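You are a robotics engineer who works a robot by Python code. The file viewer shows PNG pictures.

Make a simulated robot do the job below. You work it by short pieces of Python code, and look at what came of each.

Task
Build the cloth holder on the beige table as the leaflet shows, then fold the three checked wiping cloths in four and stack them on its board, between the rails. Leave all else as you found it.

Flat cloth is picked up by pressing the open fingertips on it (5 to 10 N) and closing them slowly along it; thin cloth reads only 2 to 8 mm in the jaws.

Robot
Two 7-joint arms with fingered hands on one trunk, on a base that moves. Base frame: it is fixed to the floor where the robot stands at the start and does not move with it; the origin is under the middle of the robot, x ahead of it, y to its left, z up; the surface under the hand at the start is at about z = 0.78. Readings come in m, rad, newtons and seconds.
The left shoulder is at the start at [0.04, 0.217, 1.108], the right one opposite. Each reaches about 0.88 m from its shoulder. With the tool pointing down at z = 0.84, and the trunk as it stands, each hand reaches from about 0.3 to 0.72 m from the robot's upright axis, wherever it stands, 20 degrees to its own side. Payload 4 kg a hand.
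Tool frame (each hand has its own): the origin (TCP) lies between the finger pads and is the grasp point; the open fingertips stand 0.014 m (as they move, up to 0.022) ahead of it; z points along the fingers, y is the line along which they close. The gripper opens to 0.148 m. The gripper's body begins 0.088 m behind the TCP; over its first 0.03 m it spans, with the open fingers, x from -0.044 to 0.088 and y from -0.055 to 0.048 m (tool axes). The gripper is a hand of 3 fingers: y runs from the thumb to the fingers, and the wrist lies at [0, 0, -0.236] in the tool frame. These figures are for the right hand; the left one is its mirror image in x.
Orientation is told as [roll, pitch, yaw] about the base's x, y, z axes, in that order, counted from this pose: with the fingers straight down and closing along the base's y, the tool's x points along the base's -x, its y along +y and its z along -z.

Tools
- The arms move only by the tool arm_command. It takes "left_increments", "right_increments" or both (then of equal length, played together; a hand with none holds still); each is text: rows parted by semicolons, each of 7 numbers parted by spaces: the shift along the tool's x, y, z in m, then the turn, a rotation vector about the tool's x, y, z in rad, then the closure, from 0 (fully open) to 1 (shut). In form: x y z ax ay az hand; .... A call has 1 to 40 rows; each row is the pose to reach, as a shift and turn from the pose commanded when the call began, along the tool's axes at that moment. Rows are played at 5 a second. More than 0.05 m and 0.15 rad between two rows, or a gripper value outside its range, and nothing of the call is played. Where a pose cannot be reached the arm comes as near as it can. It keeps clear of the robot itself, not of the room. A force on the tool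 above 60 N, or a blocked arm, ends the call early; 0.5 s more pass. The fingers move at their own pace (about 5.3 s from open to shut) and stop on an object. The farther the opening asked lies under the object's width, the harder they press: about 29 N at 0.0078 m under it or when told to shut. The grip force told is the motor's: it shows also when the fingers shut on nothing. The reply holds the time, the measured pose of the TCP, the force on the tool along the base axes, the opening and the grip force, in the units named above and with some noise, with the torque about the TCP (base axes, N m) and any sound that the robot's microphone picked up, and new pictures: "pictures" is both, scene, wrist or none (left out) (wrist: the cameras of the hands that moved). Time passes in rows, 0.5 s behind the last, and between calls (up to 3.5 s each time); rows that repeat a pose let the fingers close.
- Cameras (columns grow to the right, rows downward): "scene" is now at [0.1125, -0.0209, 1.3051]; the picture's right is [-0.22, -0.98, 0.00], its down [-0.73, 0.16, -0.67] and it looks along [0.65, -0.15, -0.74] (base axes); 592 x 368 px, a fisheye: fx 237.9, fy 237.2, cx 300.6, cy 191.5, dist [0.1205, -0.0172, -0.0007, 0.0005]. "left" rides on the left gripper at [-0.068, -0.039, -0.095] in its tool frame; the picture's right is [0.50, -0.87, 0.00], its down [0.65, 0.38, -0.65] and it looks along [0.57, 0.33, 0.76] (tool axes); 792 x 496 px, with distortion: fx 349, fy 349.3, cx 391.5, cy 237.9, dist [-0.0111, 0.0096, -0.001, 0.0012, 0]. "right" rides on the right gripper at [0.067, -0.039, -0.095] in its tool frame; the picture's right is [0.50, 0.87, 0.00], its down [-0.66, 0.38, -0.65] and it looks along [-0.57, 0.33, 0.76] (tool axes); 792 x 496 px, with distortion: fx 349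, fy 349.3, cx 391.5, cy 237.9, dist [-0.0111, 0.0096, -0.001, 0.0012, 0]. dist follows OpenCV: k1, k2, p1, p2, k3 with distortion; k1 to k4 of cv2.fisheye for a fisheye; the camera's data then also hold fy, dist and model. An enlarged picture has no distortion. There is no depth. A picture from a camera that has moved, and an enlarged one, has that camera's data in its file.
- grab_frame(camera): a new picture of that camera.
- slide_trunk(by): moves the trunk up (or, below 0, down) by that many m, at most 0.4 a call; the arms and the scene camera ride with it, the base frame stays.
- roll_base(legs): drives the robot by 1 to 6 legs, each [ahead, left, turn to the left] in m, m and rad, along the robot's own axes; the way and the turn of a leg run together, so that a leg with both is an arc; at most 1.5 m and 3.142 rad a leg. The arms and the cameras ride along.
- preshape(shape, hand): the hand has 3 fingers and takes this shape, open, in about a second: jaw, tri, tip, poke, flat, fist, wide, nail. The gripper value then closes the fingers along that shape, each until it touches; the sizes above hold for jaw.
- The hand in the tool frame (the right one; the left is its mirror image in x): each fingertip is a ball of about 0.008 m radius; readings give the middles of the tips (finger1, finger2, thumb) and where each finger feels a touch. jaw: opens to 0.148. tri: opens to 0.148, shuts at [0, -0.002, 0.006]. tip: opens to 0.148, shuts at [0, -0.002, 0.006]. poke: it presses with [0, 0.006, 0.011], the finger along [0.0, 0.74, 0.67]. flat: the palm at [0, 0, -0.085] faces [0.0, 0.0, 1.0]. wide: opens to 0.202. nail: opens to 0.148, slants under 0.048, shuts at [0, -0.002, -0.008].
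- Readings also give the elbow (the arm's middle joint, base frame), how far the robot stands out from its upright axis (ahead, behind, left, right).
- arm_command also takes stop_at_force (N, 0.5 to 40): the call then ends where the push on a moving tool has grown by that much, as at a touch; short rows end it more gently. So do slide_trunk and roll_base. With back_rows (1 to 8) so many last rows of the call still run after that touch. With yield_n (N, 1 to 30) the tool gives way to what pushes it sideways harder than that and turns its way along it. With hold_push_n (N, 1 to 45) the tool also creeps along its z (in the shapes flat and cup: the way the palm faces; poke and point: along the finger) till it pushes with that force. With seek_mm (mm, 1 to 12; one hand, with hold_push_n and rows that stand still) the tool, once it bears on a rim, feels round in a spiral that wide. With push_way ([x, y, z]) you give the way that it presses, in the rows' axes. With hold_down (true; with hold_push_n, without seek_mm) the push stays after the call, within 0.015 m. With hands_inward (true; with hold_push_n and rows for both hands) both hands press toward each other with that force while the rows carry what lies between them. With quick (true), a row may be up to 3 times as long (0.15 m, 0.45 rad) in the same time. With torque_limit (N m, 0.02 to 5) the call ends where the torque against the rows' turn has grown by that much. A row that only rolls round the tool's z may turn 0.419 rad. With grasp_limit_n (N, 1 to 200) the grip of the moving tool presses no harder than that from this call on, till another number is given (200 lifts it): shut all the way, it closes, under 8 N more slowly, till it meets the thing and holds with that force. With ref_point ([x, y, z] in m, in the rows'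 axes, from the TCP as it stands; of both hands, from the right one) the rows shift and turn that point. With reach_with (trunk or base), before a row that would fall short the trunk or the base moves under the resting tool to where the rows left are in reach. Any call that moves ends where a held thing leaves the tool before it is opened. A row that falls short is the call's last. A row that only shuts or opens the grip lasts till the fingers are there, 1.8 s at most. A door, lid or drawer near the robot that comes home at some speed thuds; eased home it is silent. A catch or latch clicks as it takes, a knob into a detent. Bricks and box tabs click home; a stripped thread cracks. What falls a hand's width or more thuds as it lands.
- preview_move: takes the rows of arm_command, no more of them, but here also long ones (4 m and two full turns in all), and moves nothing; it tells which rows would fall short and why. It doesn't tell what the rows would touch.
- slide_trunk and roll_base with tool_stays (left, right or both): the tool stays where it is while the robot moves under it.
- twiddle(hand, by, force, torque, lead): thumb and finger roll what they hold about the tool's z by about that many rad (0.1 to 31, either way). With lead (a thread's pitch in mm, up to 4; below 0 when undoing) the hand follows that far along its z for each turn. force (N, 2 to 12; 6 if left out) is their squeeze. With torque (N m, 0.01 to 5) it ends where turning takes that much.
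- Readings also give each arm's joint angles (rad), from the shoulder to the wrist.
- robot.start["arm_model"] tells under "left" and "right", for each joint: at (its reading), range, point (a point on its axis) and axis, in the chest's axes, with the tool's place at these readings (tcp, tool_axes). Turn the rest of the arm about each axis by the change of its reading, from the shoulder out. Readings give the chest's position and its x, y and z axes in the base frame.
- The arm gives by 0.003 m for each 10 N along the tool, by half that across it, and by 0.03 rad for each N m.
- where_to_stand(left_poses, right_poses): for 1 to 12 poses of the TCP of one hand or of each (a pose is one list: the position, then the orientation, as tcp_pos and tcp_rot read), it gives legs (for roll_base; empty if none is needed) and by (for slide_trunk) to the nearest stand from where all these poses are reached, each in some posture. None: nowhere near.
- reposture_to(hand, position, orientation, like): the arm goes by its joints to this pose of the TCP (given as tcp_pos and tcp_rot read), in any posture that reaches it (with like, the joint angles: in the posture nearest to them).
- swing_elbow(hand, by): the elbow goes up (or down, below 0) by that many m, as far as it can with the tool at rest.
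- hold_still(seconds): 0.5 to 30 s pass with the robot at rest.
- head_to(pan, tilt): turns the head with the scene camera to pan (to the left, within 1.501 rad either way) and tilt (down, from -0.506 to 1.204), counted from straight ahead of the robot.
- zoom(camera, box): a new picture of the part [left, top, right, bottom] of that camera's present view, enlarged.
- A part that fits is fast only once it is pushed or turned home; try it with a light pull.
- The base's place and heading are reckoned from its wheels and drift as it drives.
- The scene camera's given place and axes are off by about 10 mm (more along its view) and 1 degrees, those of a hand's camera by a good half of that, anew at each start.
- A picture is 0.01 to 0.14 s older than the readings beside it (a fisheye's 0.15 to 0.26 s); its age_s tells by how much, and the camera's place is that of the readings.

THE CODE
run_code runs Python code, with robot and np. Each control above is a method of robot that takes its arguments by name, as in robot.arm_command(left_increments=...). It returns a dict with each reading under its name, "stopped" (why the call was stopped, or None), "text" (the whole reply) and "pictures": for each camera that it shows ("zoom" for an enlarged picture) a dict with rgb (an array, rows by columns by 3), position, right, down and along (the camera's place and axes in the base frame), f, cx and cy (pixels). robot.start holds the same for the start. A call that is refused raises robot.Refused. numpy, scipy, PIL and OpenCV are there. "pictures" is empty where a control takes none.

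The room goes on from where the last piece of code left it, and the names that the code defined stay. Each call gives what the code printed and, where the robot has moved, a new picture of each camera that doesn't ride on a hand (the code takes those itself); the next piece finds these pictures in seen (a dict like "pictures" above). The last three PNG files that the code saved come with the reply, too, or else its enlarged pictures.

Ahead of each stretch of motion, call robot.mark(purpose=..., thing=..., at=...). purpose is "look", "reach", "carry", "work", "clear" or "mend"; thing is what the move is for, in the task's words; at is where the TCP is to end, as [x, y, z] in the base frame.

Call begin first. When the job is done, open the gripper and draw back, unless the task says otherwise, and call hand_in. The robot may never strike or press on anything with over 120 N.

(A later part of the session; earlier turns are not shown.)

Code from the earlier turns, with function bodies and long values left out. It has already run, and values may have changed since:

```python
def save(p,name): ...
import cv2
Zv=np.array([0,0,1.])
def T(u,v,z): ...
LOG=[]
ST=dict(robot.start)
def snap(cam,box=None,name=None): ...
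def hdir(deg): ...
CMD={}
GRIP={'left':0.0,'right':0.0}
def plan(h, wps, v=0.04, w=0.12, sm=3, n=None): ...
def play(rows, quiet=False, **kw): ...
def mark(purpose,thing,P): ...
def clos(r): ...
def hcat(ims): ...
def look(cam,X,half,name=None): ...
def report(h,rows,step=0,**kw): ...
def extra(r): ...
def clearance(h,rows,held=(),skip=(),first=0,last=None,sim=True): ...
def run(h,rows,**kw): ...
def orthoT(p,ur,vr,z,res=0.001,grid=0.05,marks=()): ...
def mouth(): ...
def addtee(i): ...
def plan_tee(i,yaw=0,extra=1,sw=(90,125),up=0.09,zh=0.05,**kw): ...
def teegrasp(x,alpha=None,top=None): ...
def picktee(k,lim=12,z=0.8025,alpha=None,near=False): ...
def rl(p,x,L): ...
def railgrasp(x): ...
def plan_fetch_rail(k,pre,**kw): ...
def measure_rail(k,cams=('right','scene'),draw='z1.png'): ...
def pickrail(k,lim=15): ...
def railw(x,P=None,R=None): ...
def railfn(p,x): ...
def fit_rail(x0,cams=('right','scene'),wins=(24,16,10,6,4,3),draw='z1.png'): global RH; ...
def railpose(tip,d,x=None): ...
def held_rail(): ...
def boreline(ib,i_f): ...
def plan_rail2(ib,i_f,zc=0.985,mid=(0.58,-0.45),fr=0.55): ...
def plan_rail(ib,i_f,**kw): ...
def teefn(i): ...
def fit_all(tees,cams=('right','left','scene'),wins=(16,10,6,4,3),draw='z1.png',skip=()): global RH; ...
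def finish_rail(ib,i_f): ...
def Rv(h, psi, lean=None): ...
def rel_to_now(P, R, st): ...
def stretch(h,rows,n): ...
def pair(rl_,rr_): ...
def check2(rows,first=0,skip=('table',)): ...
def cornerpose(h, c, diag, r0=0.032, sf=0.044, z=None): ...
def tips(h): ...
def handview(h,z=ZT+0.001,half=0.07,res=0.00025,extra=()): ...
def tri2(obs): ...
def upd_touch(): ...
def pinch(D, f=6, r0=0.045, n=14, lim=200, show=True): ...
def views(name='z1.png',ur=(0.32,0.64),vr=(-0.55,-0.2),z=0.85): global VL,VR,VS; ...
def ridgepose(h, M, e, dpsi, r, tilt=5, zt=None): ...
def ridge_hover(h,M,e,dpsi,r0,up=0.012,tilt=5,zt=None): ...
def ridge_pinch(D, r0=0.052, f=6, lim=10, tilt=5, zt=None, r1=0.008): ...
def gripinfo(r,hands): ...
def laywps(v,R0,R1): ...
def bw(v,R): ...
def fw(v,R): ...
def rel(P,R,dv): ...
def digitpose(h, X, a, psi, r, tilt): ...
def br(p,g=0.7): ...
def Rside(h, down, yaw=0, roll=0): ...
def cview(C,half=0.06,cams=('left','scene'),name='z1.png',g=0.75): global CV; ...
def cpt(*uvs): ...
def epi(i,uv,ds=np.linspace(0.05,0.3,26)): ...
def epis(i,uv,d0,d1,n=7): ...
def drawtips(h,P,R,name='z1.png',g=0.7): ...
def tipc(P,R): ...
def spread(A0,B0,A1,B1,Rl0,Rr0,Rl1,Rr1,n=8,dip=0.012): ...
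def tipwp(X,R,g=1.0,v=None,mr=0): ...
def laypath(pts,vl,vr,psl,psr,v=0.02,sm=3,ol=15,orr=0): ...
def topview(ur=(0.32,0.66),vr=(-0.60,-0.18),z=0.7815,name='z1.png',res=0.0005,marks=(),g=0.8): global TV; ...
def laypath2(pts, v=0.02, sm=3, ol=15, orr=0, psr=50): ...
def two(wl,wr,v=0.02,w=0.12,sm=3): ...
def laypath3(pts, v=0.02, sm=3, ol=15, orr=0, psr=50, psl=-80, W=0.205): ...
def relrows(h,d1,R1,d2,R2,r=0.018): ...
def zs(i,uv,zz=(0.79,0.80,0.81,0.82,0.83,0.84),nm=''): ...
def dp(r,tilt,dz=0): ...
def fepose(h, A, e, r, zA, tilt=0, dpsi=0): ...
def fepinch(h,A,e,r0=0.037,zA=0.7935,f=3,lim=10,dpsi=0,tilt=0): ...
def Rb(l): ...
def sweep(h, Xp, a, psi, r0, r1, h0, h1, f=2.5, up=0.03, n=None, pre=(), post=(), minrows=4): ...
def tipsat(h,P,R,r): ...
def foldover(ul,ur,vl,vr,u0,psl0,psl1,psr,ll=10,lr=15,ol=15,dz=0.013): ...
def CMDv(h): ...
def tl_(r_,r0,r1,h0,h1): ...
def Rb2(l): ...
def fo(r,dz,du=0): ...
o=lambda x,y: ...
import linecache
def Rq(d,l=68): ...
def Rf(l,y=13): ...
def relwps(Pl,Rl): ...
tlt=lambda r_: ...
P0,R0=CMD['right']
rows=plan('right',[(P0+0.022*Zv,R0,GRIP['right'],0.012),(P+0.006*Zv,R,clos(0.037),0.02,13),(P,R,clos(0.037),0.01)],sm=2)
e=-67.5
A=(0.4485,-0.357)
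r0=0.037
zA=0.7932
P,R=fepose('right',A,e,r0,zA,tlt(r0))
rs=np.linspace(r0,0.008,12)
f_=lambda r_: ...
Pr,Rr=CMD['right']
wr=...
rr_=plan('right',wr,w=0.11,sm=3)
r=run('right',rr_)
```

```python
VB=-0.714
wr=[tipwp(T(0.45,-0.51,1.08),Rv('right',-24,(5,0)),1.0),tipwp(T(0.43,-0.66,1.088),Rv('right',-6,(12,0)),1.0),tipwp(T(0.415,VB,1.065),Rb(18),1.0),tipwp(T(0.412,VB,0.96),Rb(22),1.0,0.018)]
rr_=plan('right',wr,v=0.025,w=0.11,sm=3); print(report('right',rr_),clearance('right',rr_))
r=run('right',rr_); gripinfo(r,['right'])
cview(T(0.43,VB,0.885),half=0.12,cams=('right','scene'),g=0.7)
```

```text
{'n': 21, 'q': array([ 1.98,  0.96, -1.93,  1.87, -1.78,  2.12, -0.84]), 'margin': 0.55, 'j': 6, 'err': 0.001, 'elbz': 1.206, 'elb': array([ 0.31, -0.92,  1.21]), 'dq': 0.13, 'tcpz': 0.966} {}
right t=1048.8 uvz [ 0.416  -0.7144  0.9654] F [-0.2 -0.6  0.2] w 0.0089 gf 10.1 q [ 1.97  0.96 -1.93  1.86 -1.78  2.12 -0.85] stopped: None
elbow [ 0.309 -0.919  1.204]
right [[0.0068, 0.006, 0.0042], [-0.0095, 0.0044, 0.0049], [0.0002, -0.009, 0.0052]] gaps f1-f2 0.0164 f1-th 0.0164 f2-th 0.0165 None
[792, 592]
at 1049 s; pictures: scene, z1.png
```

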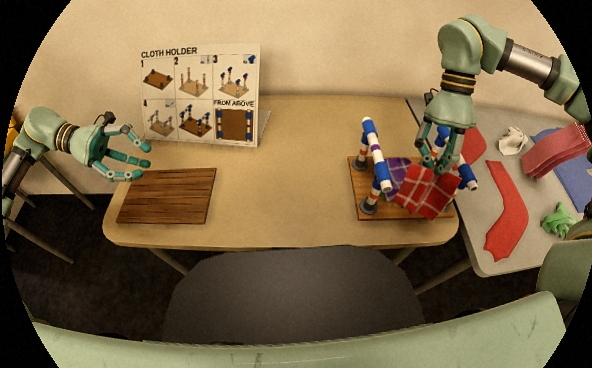

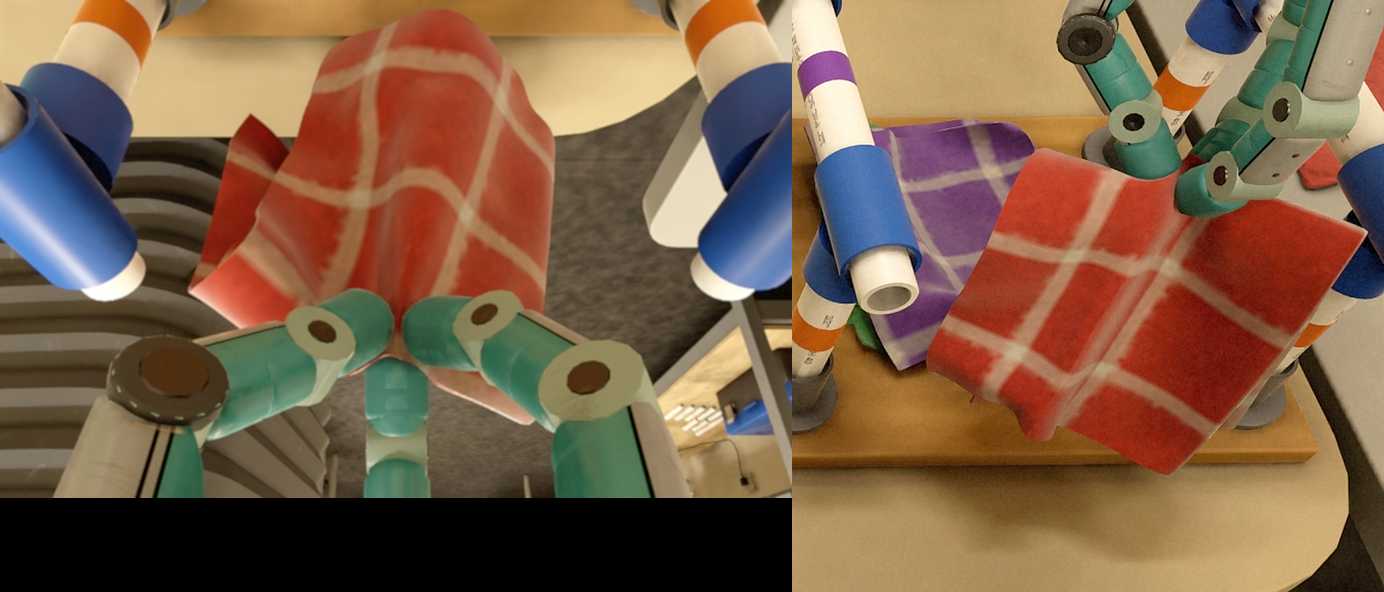

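```python
print('left bottom',cpt((250,115),(972,402)))
print('right top',cpt((530,422),(1367,232)))
print('left top',cpt((190,290),(1037,150)))
for nm,uv in (('right bottom (top half)',(1168,474)),('mid bottom',(1040,440)),('left bottom2',(930,372))): zs(1,uv,zz=(0.83,0.84,0.85,0.86,0.87),nm=nm)
for nm,uv in (('belly',(435,10)),('belly left',(335,48)),('belly right',(552,140))): zs(0,uv,zz=(0.83,0.84,0.85,0.86,0.87),nm=nm)
print([np.round(t,3) for t in tips('right')])
im=orthoT(LOG[[p['id'] for p in LOG if p['cam']=='scene' and abs(p['st']['clock']-1044)<1.5][-1]],(0.39,0.63),(-0.83,-0.60),0.815,res=0.0004); save(im,'z2.png')
```

```text
left bottom (array([ 0.3907, -0.6613,  0.8528]), array([0.0087, 0.0087]))
right top (array([ 0.3804, -0.7548,  0.9731]), array([0.0005, 0.0005]))
left top (array([ 0.4304, -0.6657,  0.9579]), array([0.0003, 0.0003]))
right bottom (top half) [0.365, -0.754, 0.83]->[489, 142]  [0.359, -0.747, 0.84]->[475, 166]  [0.354, -0.74, 0.85]->[460, 190]  [0.349, -0.733, 0.86]->[446, 213]  [0.344, -0.727, 0.87]->[431, 237]  
mid bottom [0.381, -0.705, 0.83]->[383, 110]  [0.376, -0.699, 0.84]->[370, 137]  [0.37, -0.693, 0.85]->[357, 163]  [0.365, -0.688, 0.86]->[344, 189]  [0.359, -0.682, 0.87]->[331, 215]  
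left bottom2 [0.415, -0.666, 0.83]->[276, 31]  [0.409, -0.662, 0.84]->[264, 63]  [0.403, -0.657, 0.85]->[251, 95]  [0.397, -0.652, 0.86]->[239, 127]  [0.391, -0.647, 0.87]->[227, 158]  
belly [0.423, -0.726, 0.83]->[1061, 356]  [0.428, -0.726, 0.84]->[1066, 334]  [0.434, -0.726, 0.85]->[1071, 310]  [0.439, -0.725, 0.86]->[1076, 287]  [0.445, -0.725, 0.87]->[1082, 263]  
belly left [0.409, -0.688, 0.83]->[982, 384]  [0.415, -0.689, 0.84]->[991, 360]  [0.421, -0.691, 0.85]->[1000, 335]  [0.427, -0.693, 0.86]->[1009, 310]  [0.434, -0.694, 0.87]->[1018, 284]  
belly right [0.366, -0.783, 0.83]->[1237, 471]  [0.374, -0.78, 0.84]->[1234, 442]  [0.383, -0.777, 0.85]->[1232, 412]  [0.391, -0.773, 0.86]->[1229, 382]  [0.399, -0.77, 0.87]->[1226, 352]  
[array([ 0.417, -0.723,  0.96 ]), array([ 0.405, -0.713,  0.965]), array([ 0.418, -0.707,  0.959])]
at 1049 s; pictures: z2.png
```

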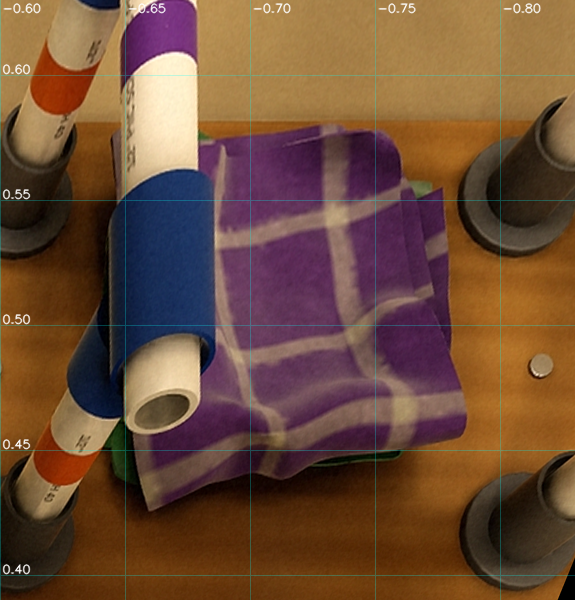

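```python
Rb3=lambda l,p:Rv('right',p,(l,0))
wlay=[tipwp(T(u,VB-0.001,z),Rb3(l,p),1.0,0.011) for u,z,l,p in ((0.435,0.938,22,8),(0.483,0.917,21,8),(0.521,0.889,16,7),(0.546,0.859,8,6),(0.555,0.838,3,5))]
rr_=plan('right',wlay,sm=3); cl=clearance('right',rr_); print(report('right',rr_),cl)
if min(v[0] for k,v in cl.items())>0.012:
    r=run('right',rr_); gripinfo(r,['right'])
    cview(T(0.51,VB,0.82),half=0.11,cams=('right','scene'),g=0.7)
```

```text
{'n': 21, 'q': array([ 1.68,  0.84, -1.88,  1.58, -1.96,  1.65, -0.85]), 'margin': 0.6, 'j': 3, 'err': 0.0006, 'elbz': 1.142, 'elb': array([ 0.35, -0.89,  1.14]), 'dq': 0.06, 'tcpz': 0.844} {'tee2': (0.026, 13, 'pip'), 'post2': (0.029, 17, 'pip'), 'railL': (0.029, 14, 'pip'), 'tee0': (0.033, 14, 'pip'), 'board': (0.036, 20, 'tip'), 'post0': (0.038, 20, 'pip'), 'railR': (0.041, 15, 'pip'), 'table': (0.049, 20, 'tip'), 'tee3': (0.052, 4, 'dip')}
right t=1053.6 uvz [ 0.5568 -0.7146  0.8437] F [-0.5 -0.9  1.1] w 0.0089 gf 10.0 q [ 1.68  0.84 -1.87  1.58 -1.96  1.65 -0.85] stopped: None
elbow [ 0.353 -0.887  1.141]
right [[0.0068, 0.006, 0.0042], [-0.0095, 0.0044, 0.0049], [0.0002, -0.009, 0.0052]] gaps f1-f2 0.0164 f1-th 0.0164 f2-th 0.0165 None
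[792, 592]
at 1054 s; pictures: scene, z1.png
```

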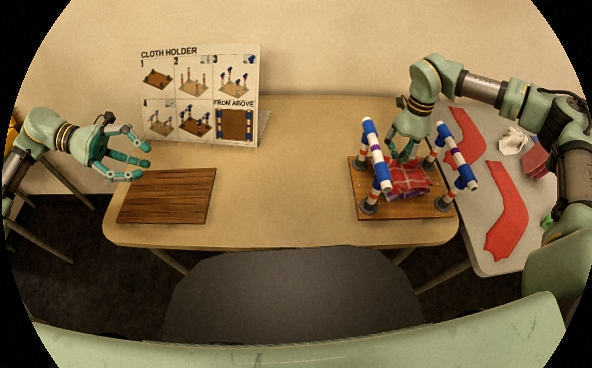

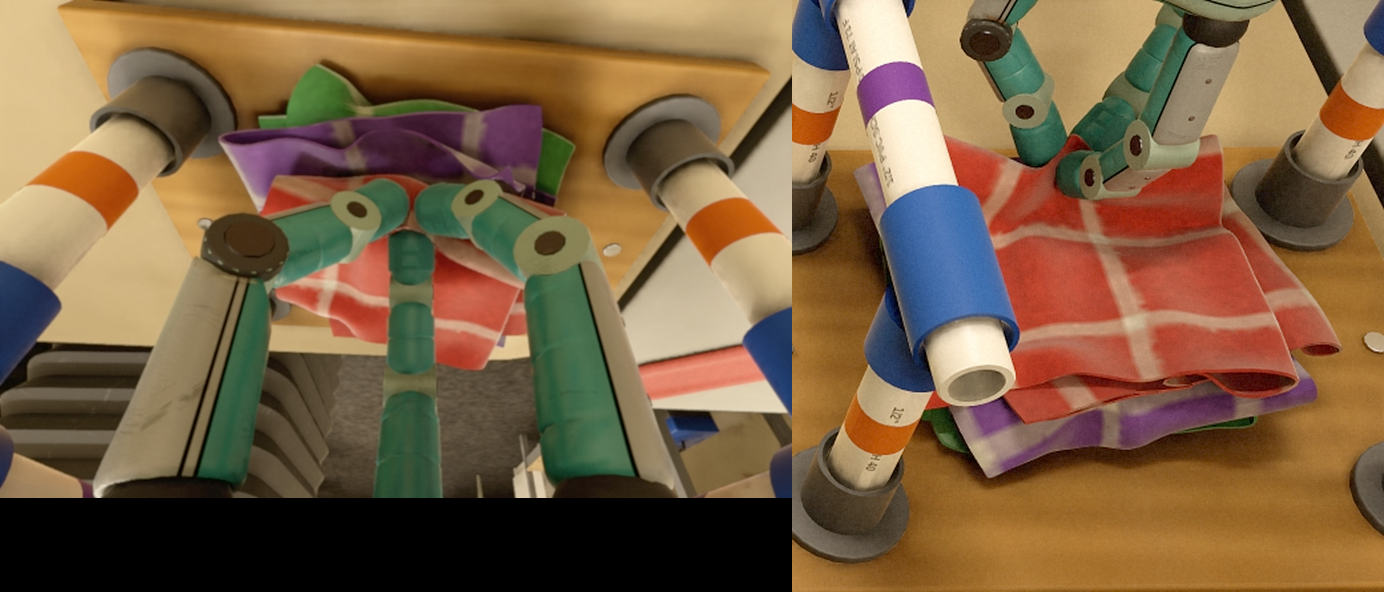

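```python
tA=tips('right')[1]; print(np.round(tA,3)); GRIP['right']=clos(0.014)
def fo(r,dz,du=0): P,R=fepose('right',(tA[0]+du,tA[1]),3,r,tA[2]+dz,0); return (P,R,clos(r))
rr_=plan('right',[fo(0.018,-0.005)+(0.01,2),fo(0.028,-0.007,0.004)+(0.01,4),fo(0.028,0.006,0.014)+(0.006,),fo(0.02,0.045,-0.015)+(0.014,)],sm=2); cl=clearance('right',rr_); print(cl)
if min(v[0] for k,v in cl.items())>0.008:
    mark('clear','red wiping cloth',rr_[-1][0])
    r=run('right',rr_)
    cview(T(0.515,VB,0.82),half=0.10,cams=('right','scene'),g=0.7)
```

```text
[ 0.546 -0.715  0.839]
{'tee2': (0.024, 12, 'pip'), 'railL': (0.026, 11, 'pip'), 'post2': (0.029, 0, 'pip'), 'tee0': (0.03, 12, 'pip'), 'board': (0.031, 6, 'tip'), 'post0': (0.037, 0, 'pip'), 'railR': (0.038, 12, 'pip'), 'table': (0.044, 6, 'tip')}
right t=1057.3 uvz [ 0.5524 -0.7135  0.8896] F [-0.7 -1.1  0.8] w 0.0231 gf 0.0 q [ 1.77  0.88 -1.86  1.67 -1.98  1.71 -0.8 ] stopped: None
elbow [ 0.34  -0.898  1.164]
[792, 592]
at 1057 s; pictures: scene, z1.png
```

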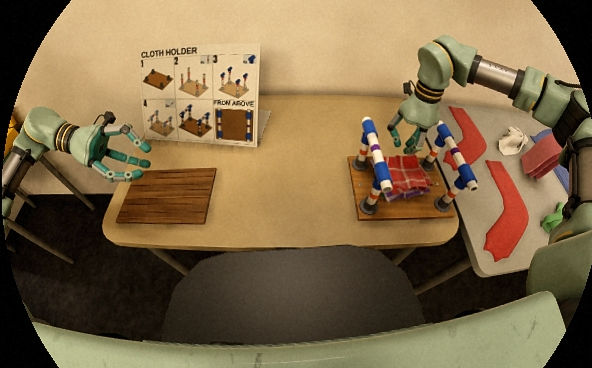

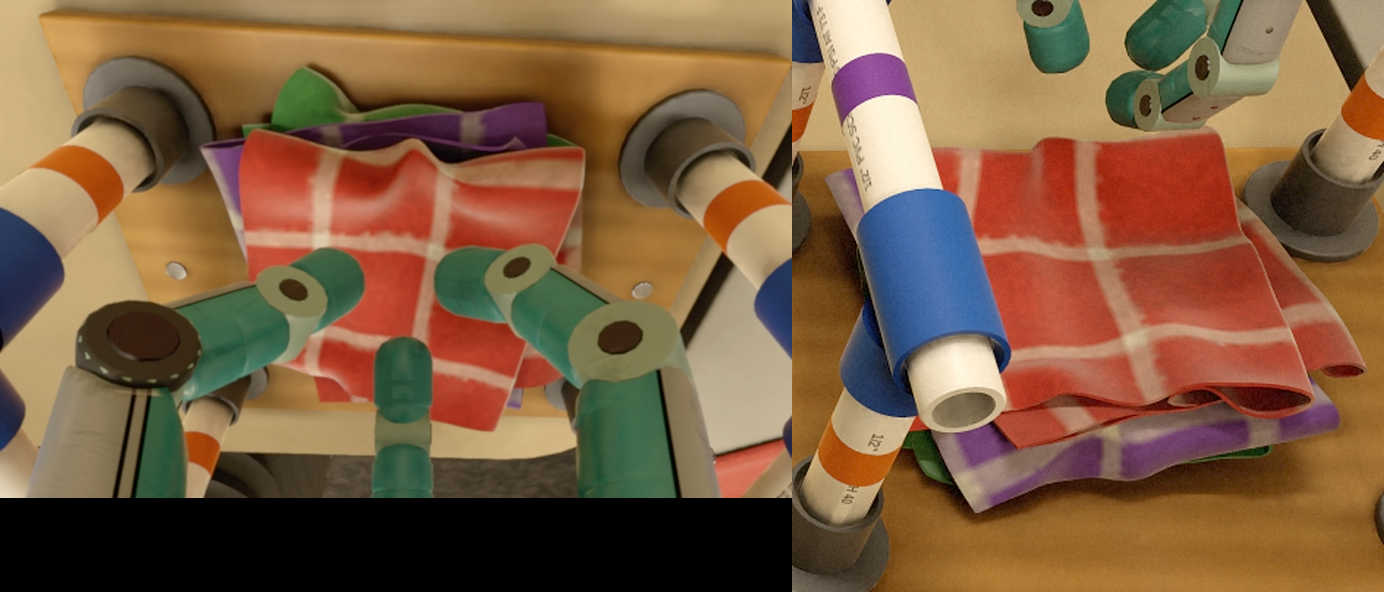

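```python
print('far right',cpt((585,148),(1213,130)))
print('top half near right',cpt((497,429),(1310,392)))
print('bottom half near right',cpt((560,372),(1365,366)))
print('inner near left',cpt((320,402),(1012,446)))
print('far mid',cpt((413,140),(1045,140)))
print('purple far left',cpt((201,147),(826,173)))
a=look('scene',[T(u,v,z) for u in (0.43,0.58) for v in (-0.63,-0.80) for z in (0.80,0.84)],0)
save(cv2.resize(br(a,0.65),None,fx=1.7,fy=1.7,interpolation=cv2.INTER_CUBIC),'z2.png')
p=snap('right'); save(orthoT(p,(0.40,0.62),(-0.83,-0.60),0.83,res=0.0003,grid=0.02),'z3.png')
```

```text
far right (array([ 0.578 , -0.7741,  0.8282]), array([0.0008, 0.0008]))
top half near right (array([ 0.4503, -0.7608,  0.8458]), array([0.0018, 0.0018]))
bottom half near right (array([ 0.472 , -0.7915,  0.8291]), array([0.0004, 0.0004]))
inner near left (array([ 0.4429, -0.6732,  0.8266]), array([0.0023, 0.0023]))
far mid (array([ 0.5766, -0.7158,  0.8249]), array([0.0003, 0.0003]))
purple far left (array([ 0.5676, -0.6392,  0.8163]), array([0.0022, 0.0022]))
at 1057 s; pictures: z2.png, z3.png
```

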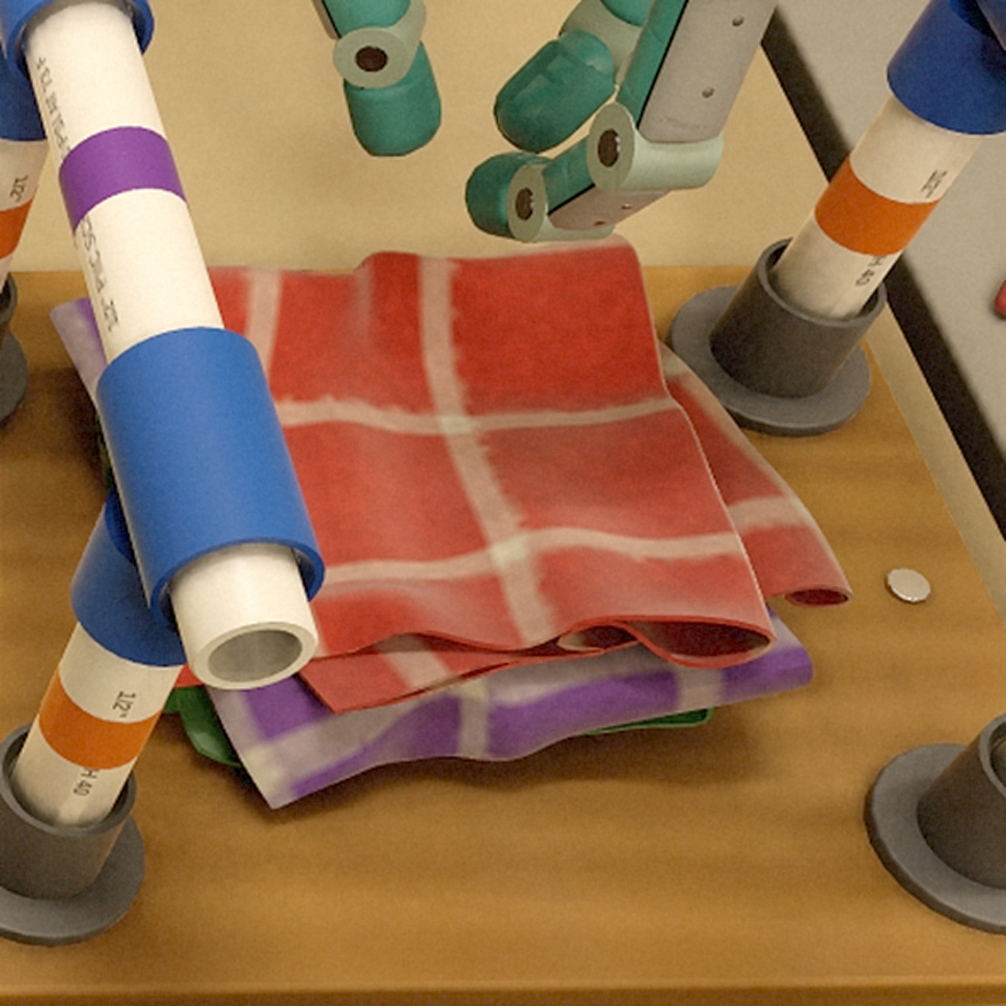

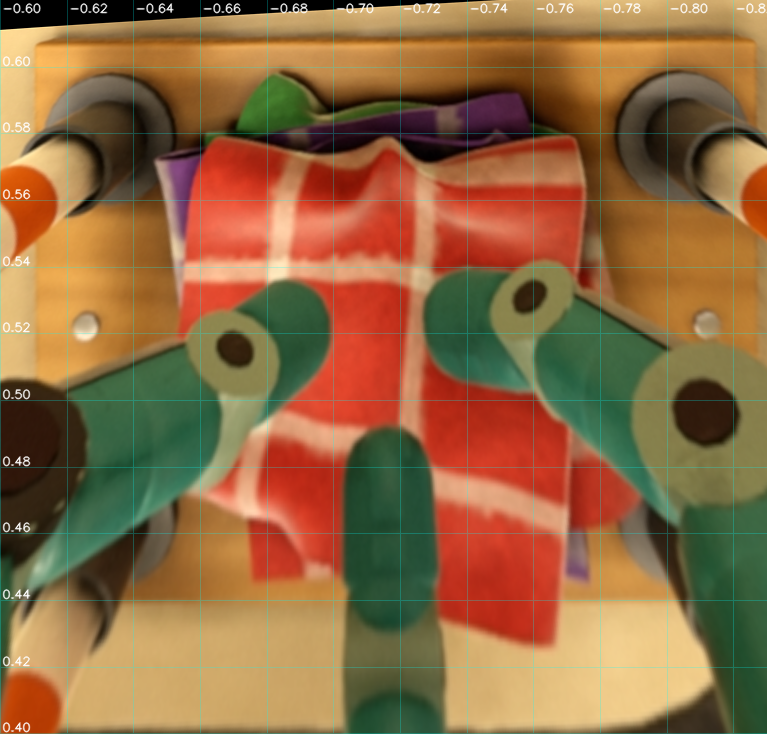

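```python
Pr,Rr=CMD['right']; Pl,Rl=CMD['left']
rr_=plan('right',[(T(0.545,-0.714,0.975),Rv('right',2,(-2,0)),clos(0.02),0.022),(T(0.50,-0.712,1.09),Rv('right',0,(-12,0)),0.0,0.02,14)],sm=3)
rl_=plan('left',[(T(0.41,-0.10,1.02),Rv('left',0,(0,52)),0.0,0.02,len(rr_)-3)],sm=3)
rows=pair(rl_,rr_); ok=check2(rows); cl=clearance('right',rows['right'])
if ok and min([v[0] for v in cl.values()]+[1])>0.012:
    mark('clear','cloth holder and stack',rr_[-1][0])
    r=play(rows)
    a=look('right',[T(u,v,z) for u in (0.39,0.61) for v in (-0.59,-0.84) for z in (0.79,0.93)],0)
    b=look('scene',[T(u,v,z) for u in (0.39,0.61) for v in (-0.59,-0.84) for z in (0.78,0.94)],0)
    save(hcat([br(a,0.75),br(b,0.7)]),'z1.png')
    c=look('scene',[T(u,v,z) for u in (0.65,0.72) for v in (0.0,-0.315) for z in (0.78,1.0)],0); save(cv2.resize(br(c,0.75),None,fx=1.6,fy=1.6,interpolation=cv2.INTER_CUBIC),'z2.png')
```

```text
hands (0.483, 19, 'tip', 'tip')
left {'n': 21, 'q': array([ 1.13,  1.29, -0.87,  1.69, -1.39,  1.85, -1.24]), 'margin': 0.82, 'j': 4, 'err': 0.0001, 'elbz': 1.058, 'elb': array([0.14, 0.13, 1.09]), 'dq': 0.01, 'tcpz': 0.975}
     {}
right {'n': 21, 'q': array([ 2.21,  0.97, -1.78,  1.89, -1.98,  2.02, -0.76]), 'margin': 0.62, 'j': 4, 'err': 0.0007, 'elbz': 1.166, 'elb': array([ 0.28, -0.92,  1.26]), 'dq': 0.05, 'tcpz': 0.892}
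     {'tee2': (0.026, 0, 'pip'), 'railL': (0.029, 0, 'pip'), 'tee0': (0.032, 0, 'pip'), 'post2': (0.038, 0, 'pip'), 'railR': (0.04, 0, 'pip'), 'post0': (0.045, 0, 'pip')}
every row is in reach
left fingertips at the last pose, as now bent (base frame): [[0.434, 0.009, 0.992], [0.394, -0.017, 1.013], [0.441, -0.022, 1.033]]
right fingertips at the last pose, as now bent (base frame): [[0.662, -0.596, 1.085], [0.63, -0.586, 1.079], [0.655, -0.563, 1.085]]
  off by left 0.0042 0.008
left t=1062.1 uvz [ 0.4105 -0.0991  1.0159] F [ 2.4 -1.3  0.8] w 0.1478 gf 0.1 q [ 1.13  1.29 -0.87  1.69 -1.39  1.86 -1.24] stopped: None
right t=1062.1 uvz [ 0.5014 -0.7126  1.0895] F [-0.9 -0.8  1.1] w 0.1478 gf 0.0 q [ 2.21  0.97 -1.77  1.89 -1.98  2.03 -0.76] stopped: None
at 1062 s; pictures: scene, z1.png, z2.png
```

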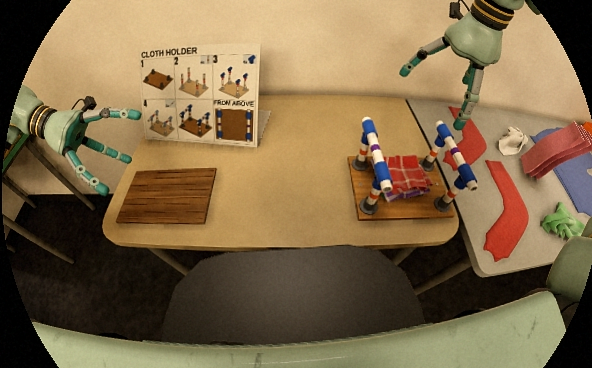

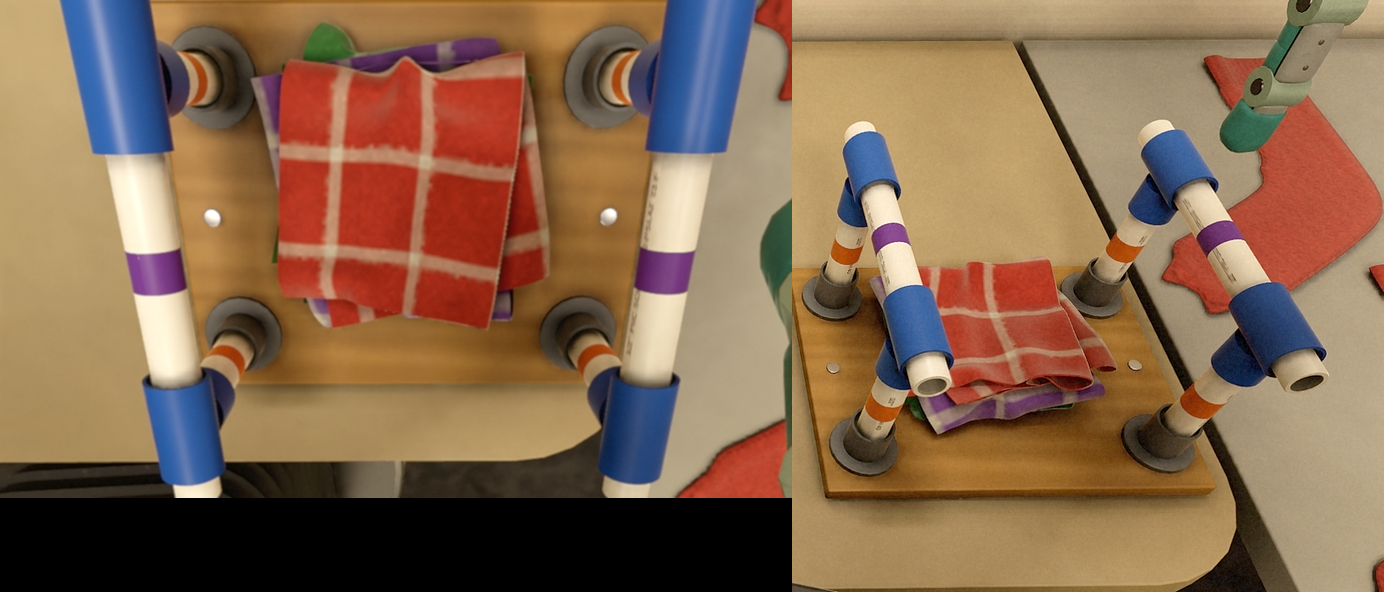

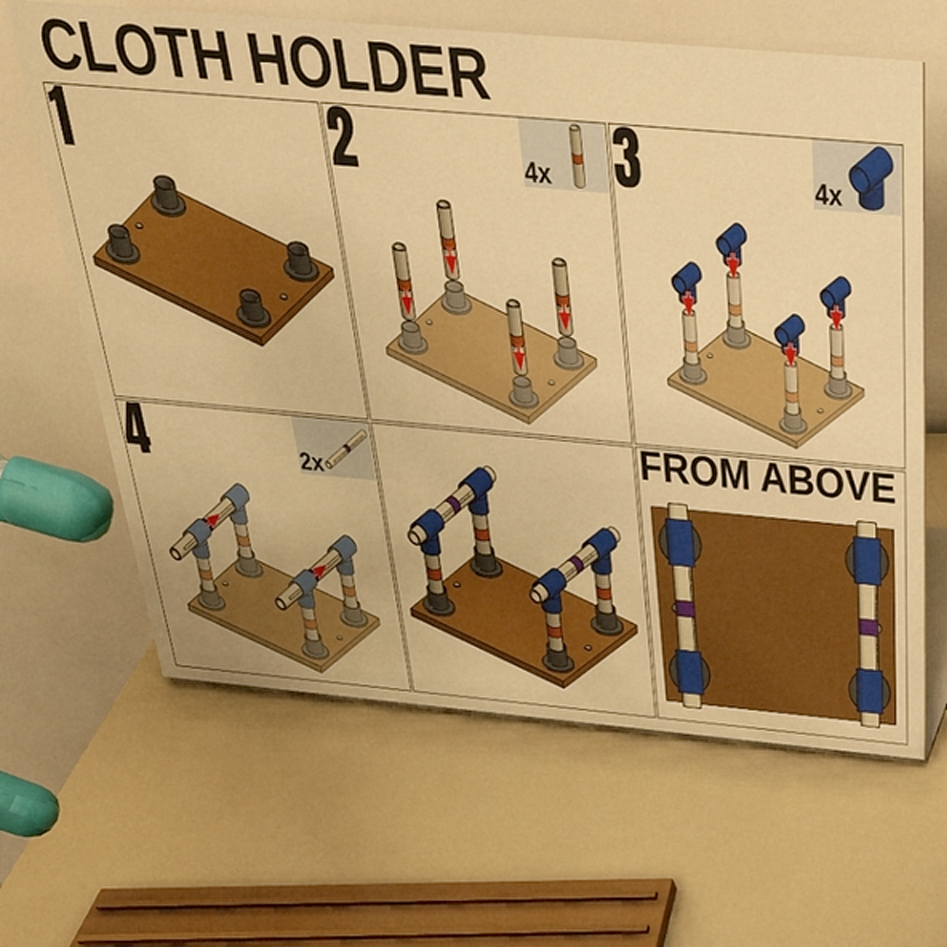

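```python
now=snap('scene')
early=[p for p in LOG if p['cam']=='scene' and p['rgb'].shape[:2]==(368,592)]
print([(p['id'],round(p['st']['clock']),np.round(p['st']['robot x, y, heading'],2).tolist()) for p in early][:12], np.round(ST['robot x, y, heading'],2))
same=[p for p in early if np.allclose(p['st']['robot x, y, heading'],ST['robot x, y, heading'],atol=0.01)]
p0=early[0]; p1=same[0]
f=lambda p:orthoT(p,(0.25,1.0),(-1.35,0.15),0.78,res=0.002,grid=0.1)
save(np.vstack([hcat([f(p0),f(now)]),hcat([cv2.resize(p0['rgb'],(f(p0).shape[1],466)),cv2.resize(now['rgb'],(f(p0).shape[1],466))])]),'z1.png')
```

```text
[(6, 0, [-0.0, 0.0, 0.0]), (19, 15, [0.13, -0.48, -0.16]), (27, 24, [0.13, -0.48, -0.16]), (58, 56, [0.13, -0.48, -0.16]), (612, 1062, [0.12, -0.43, 0.29])] [ 0.12 -0.43  0.29]
at 1062 s; pictures: z1.png
```

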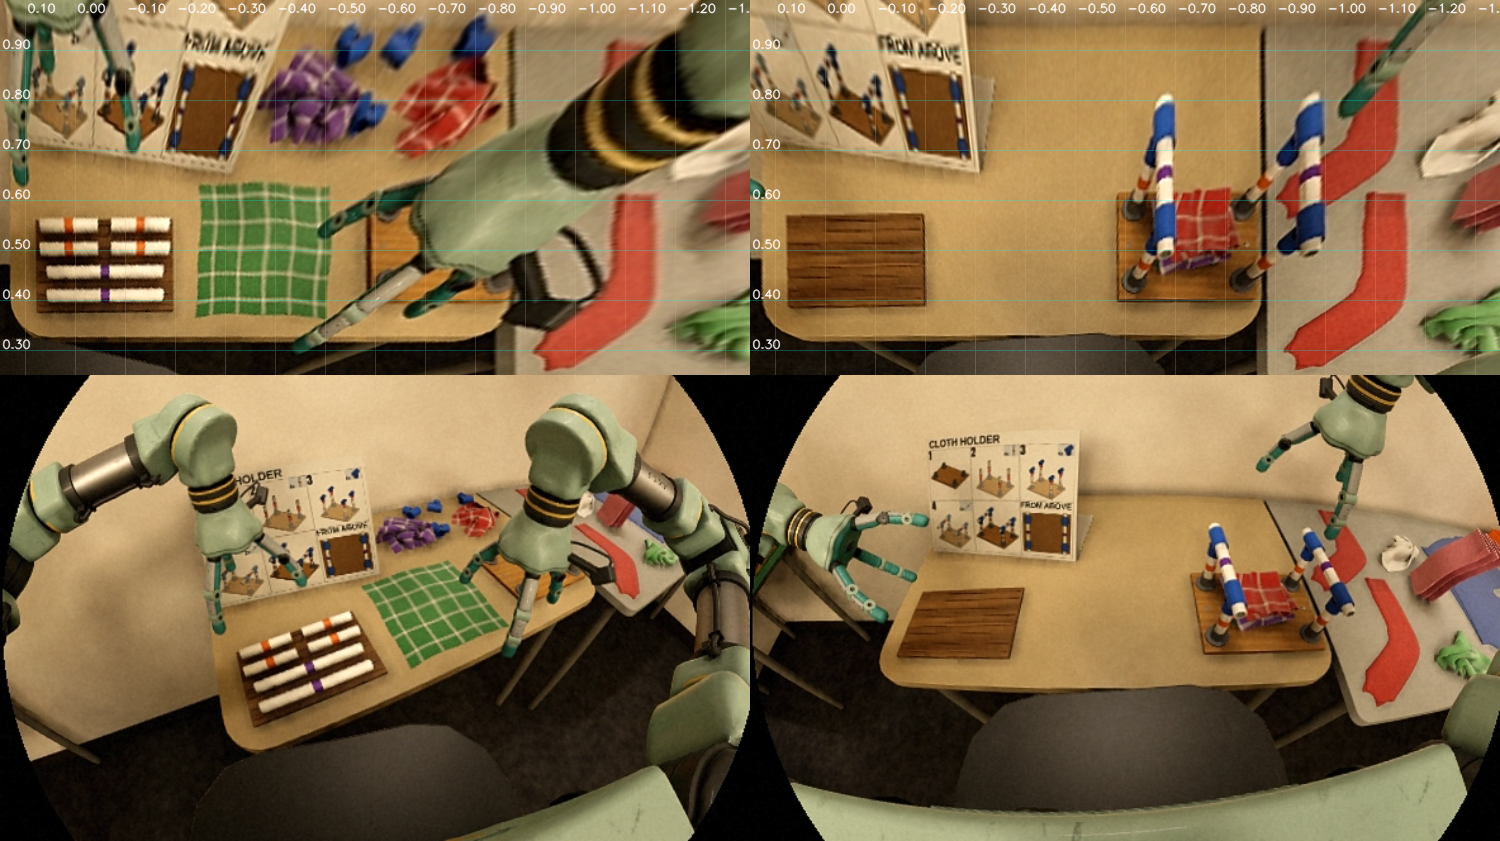

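Request:
hand_in()

```text
Handed in.
```

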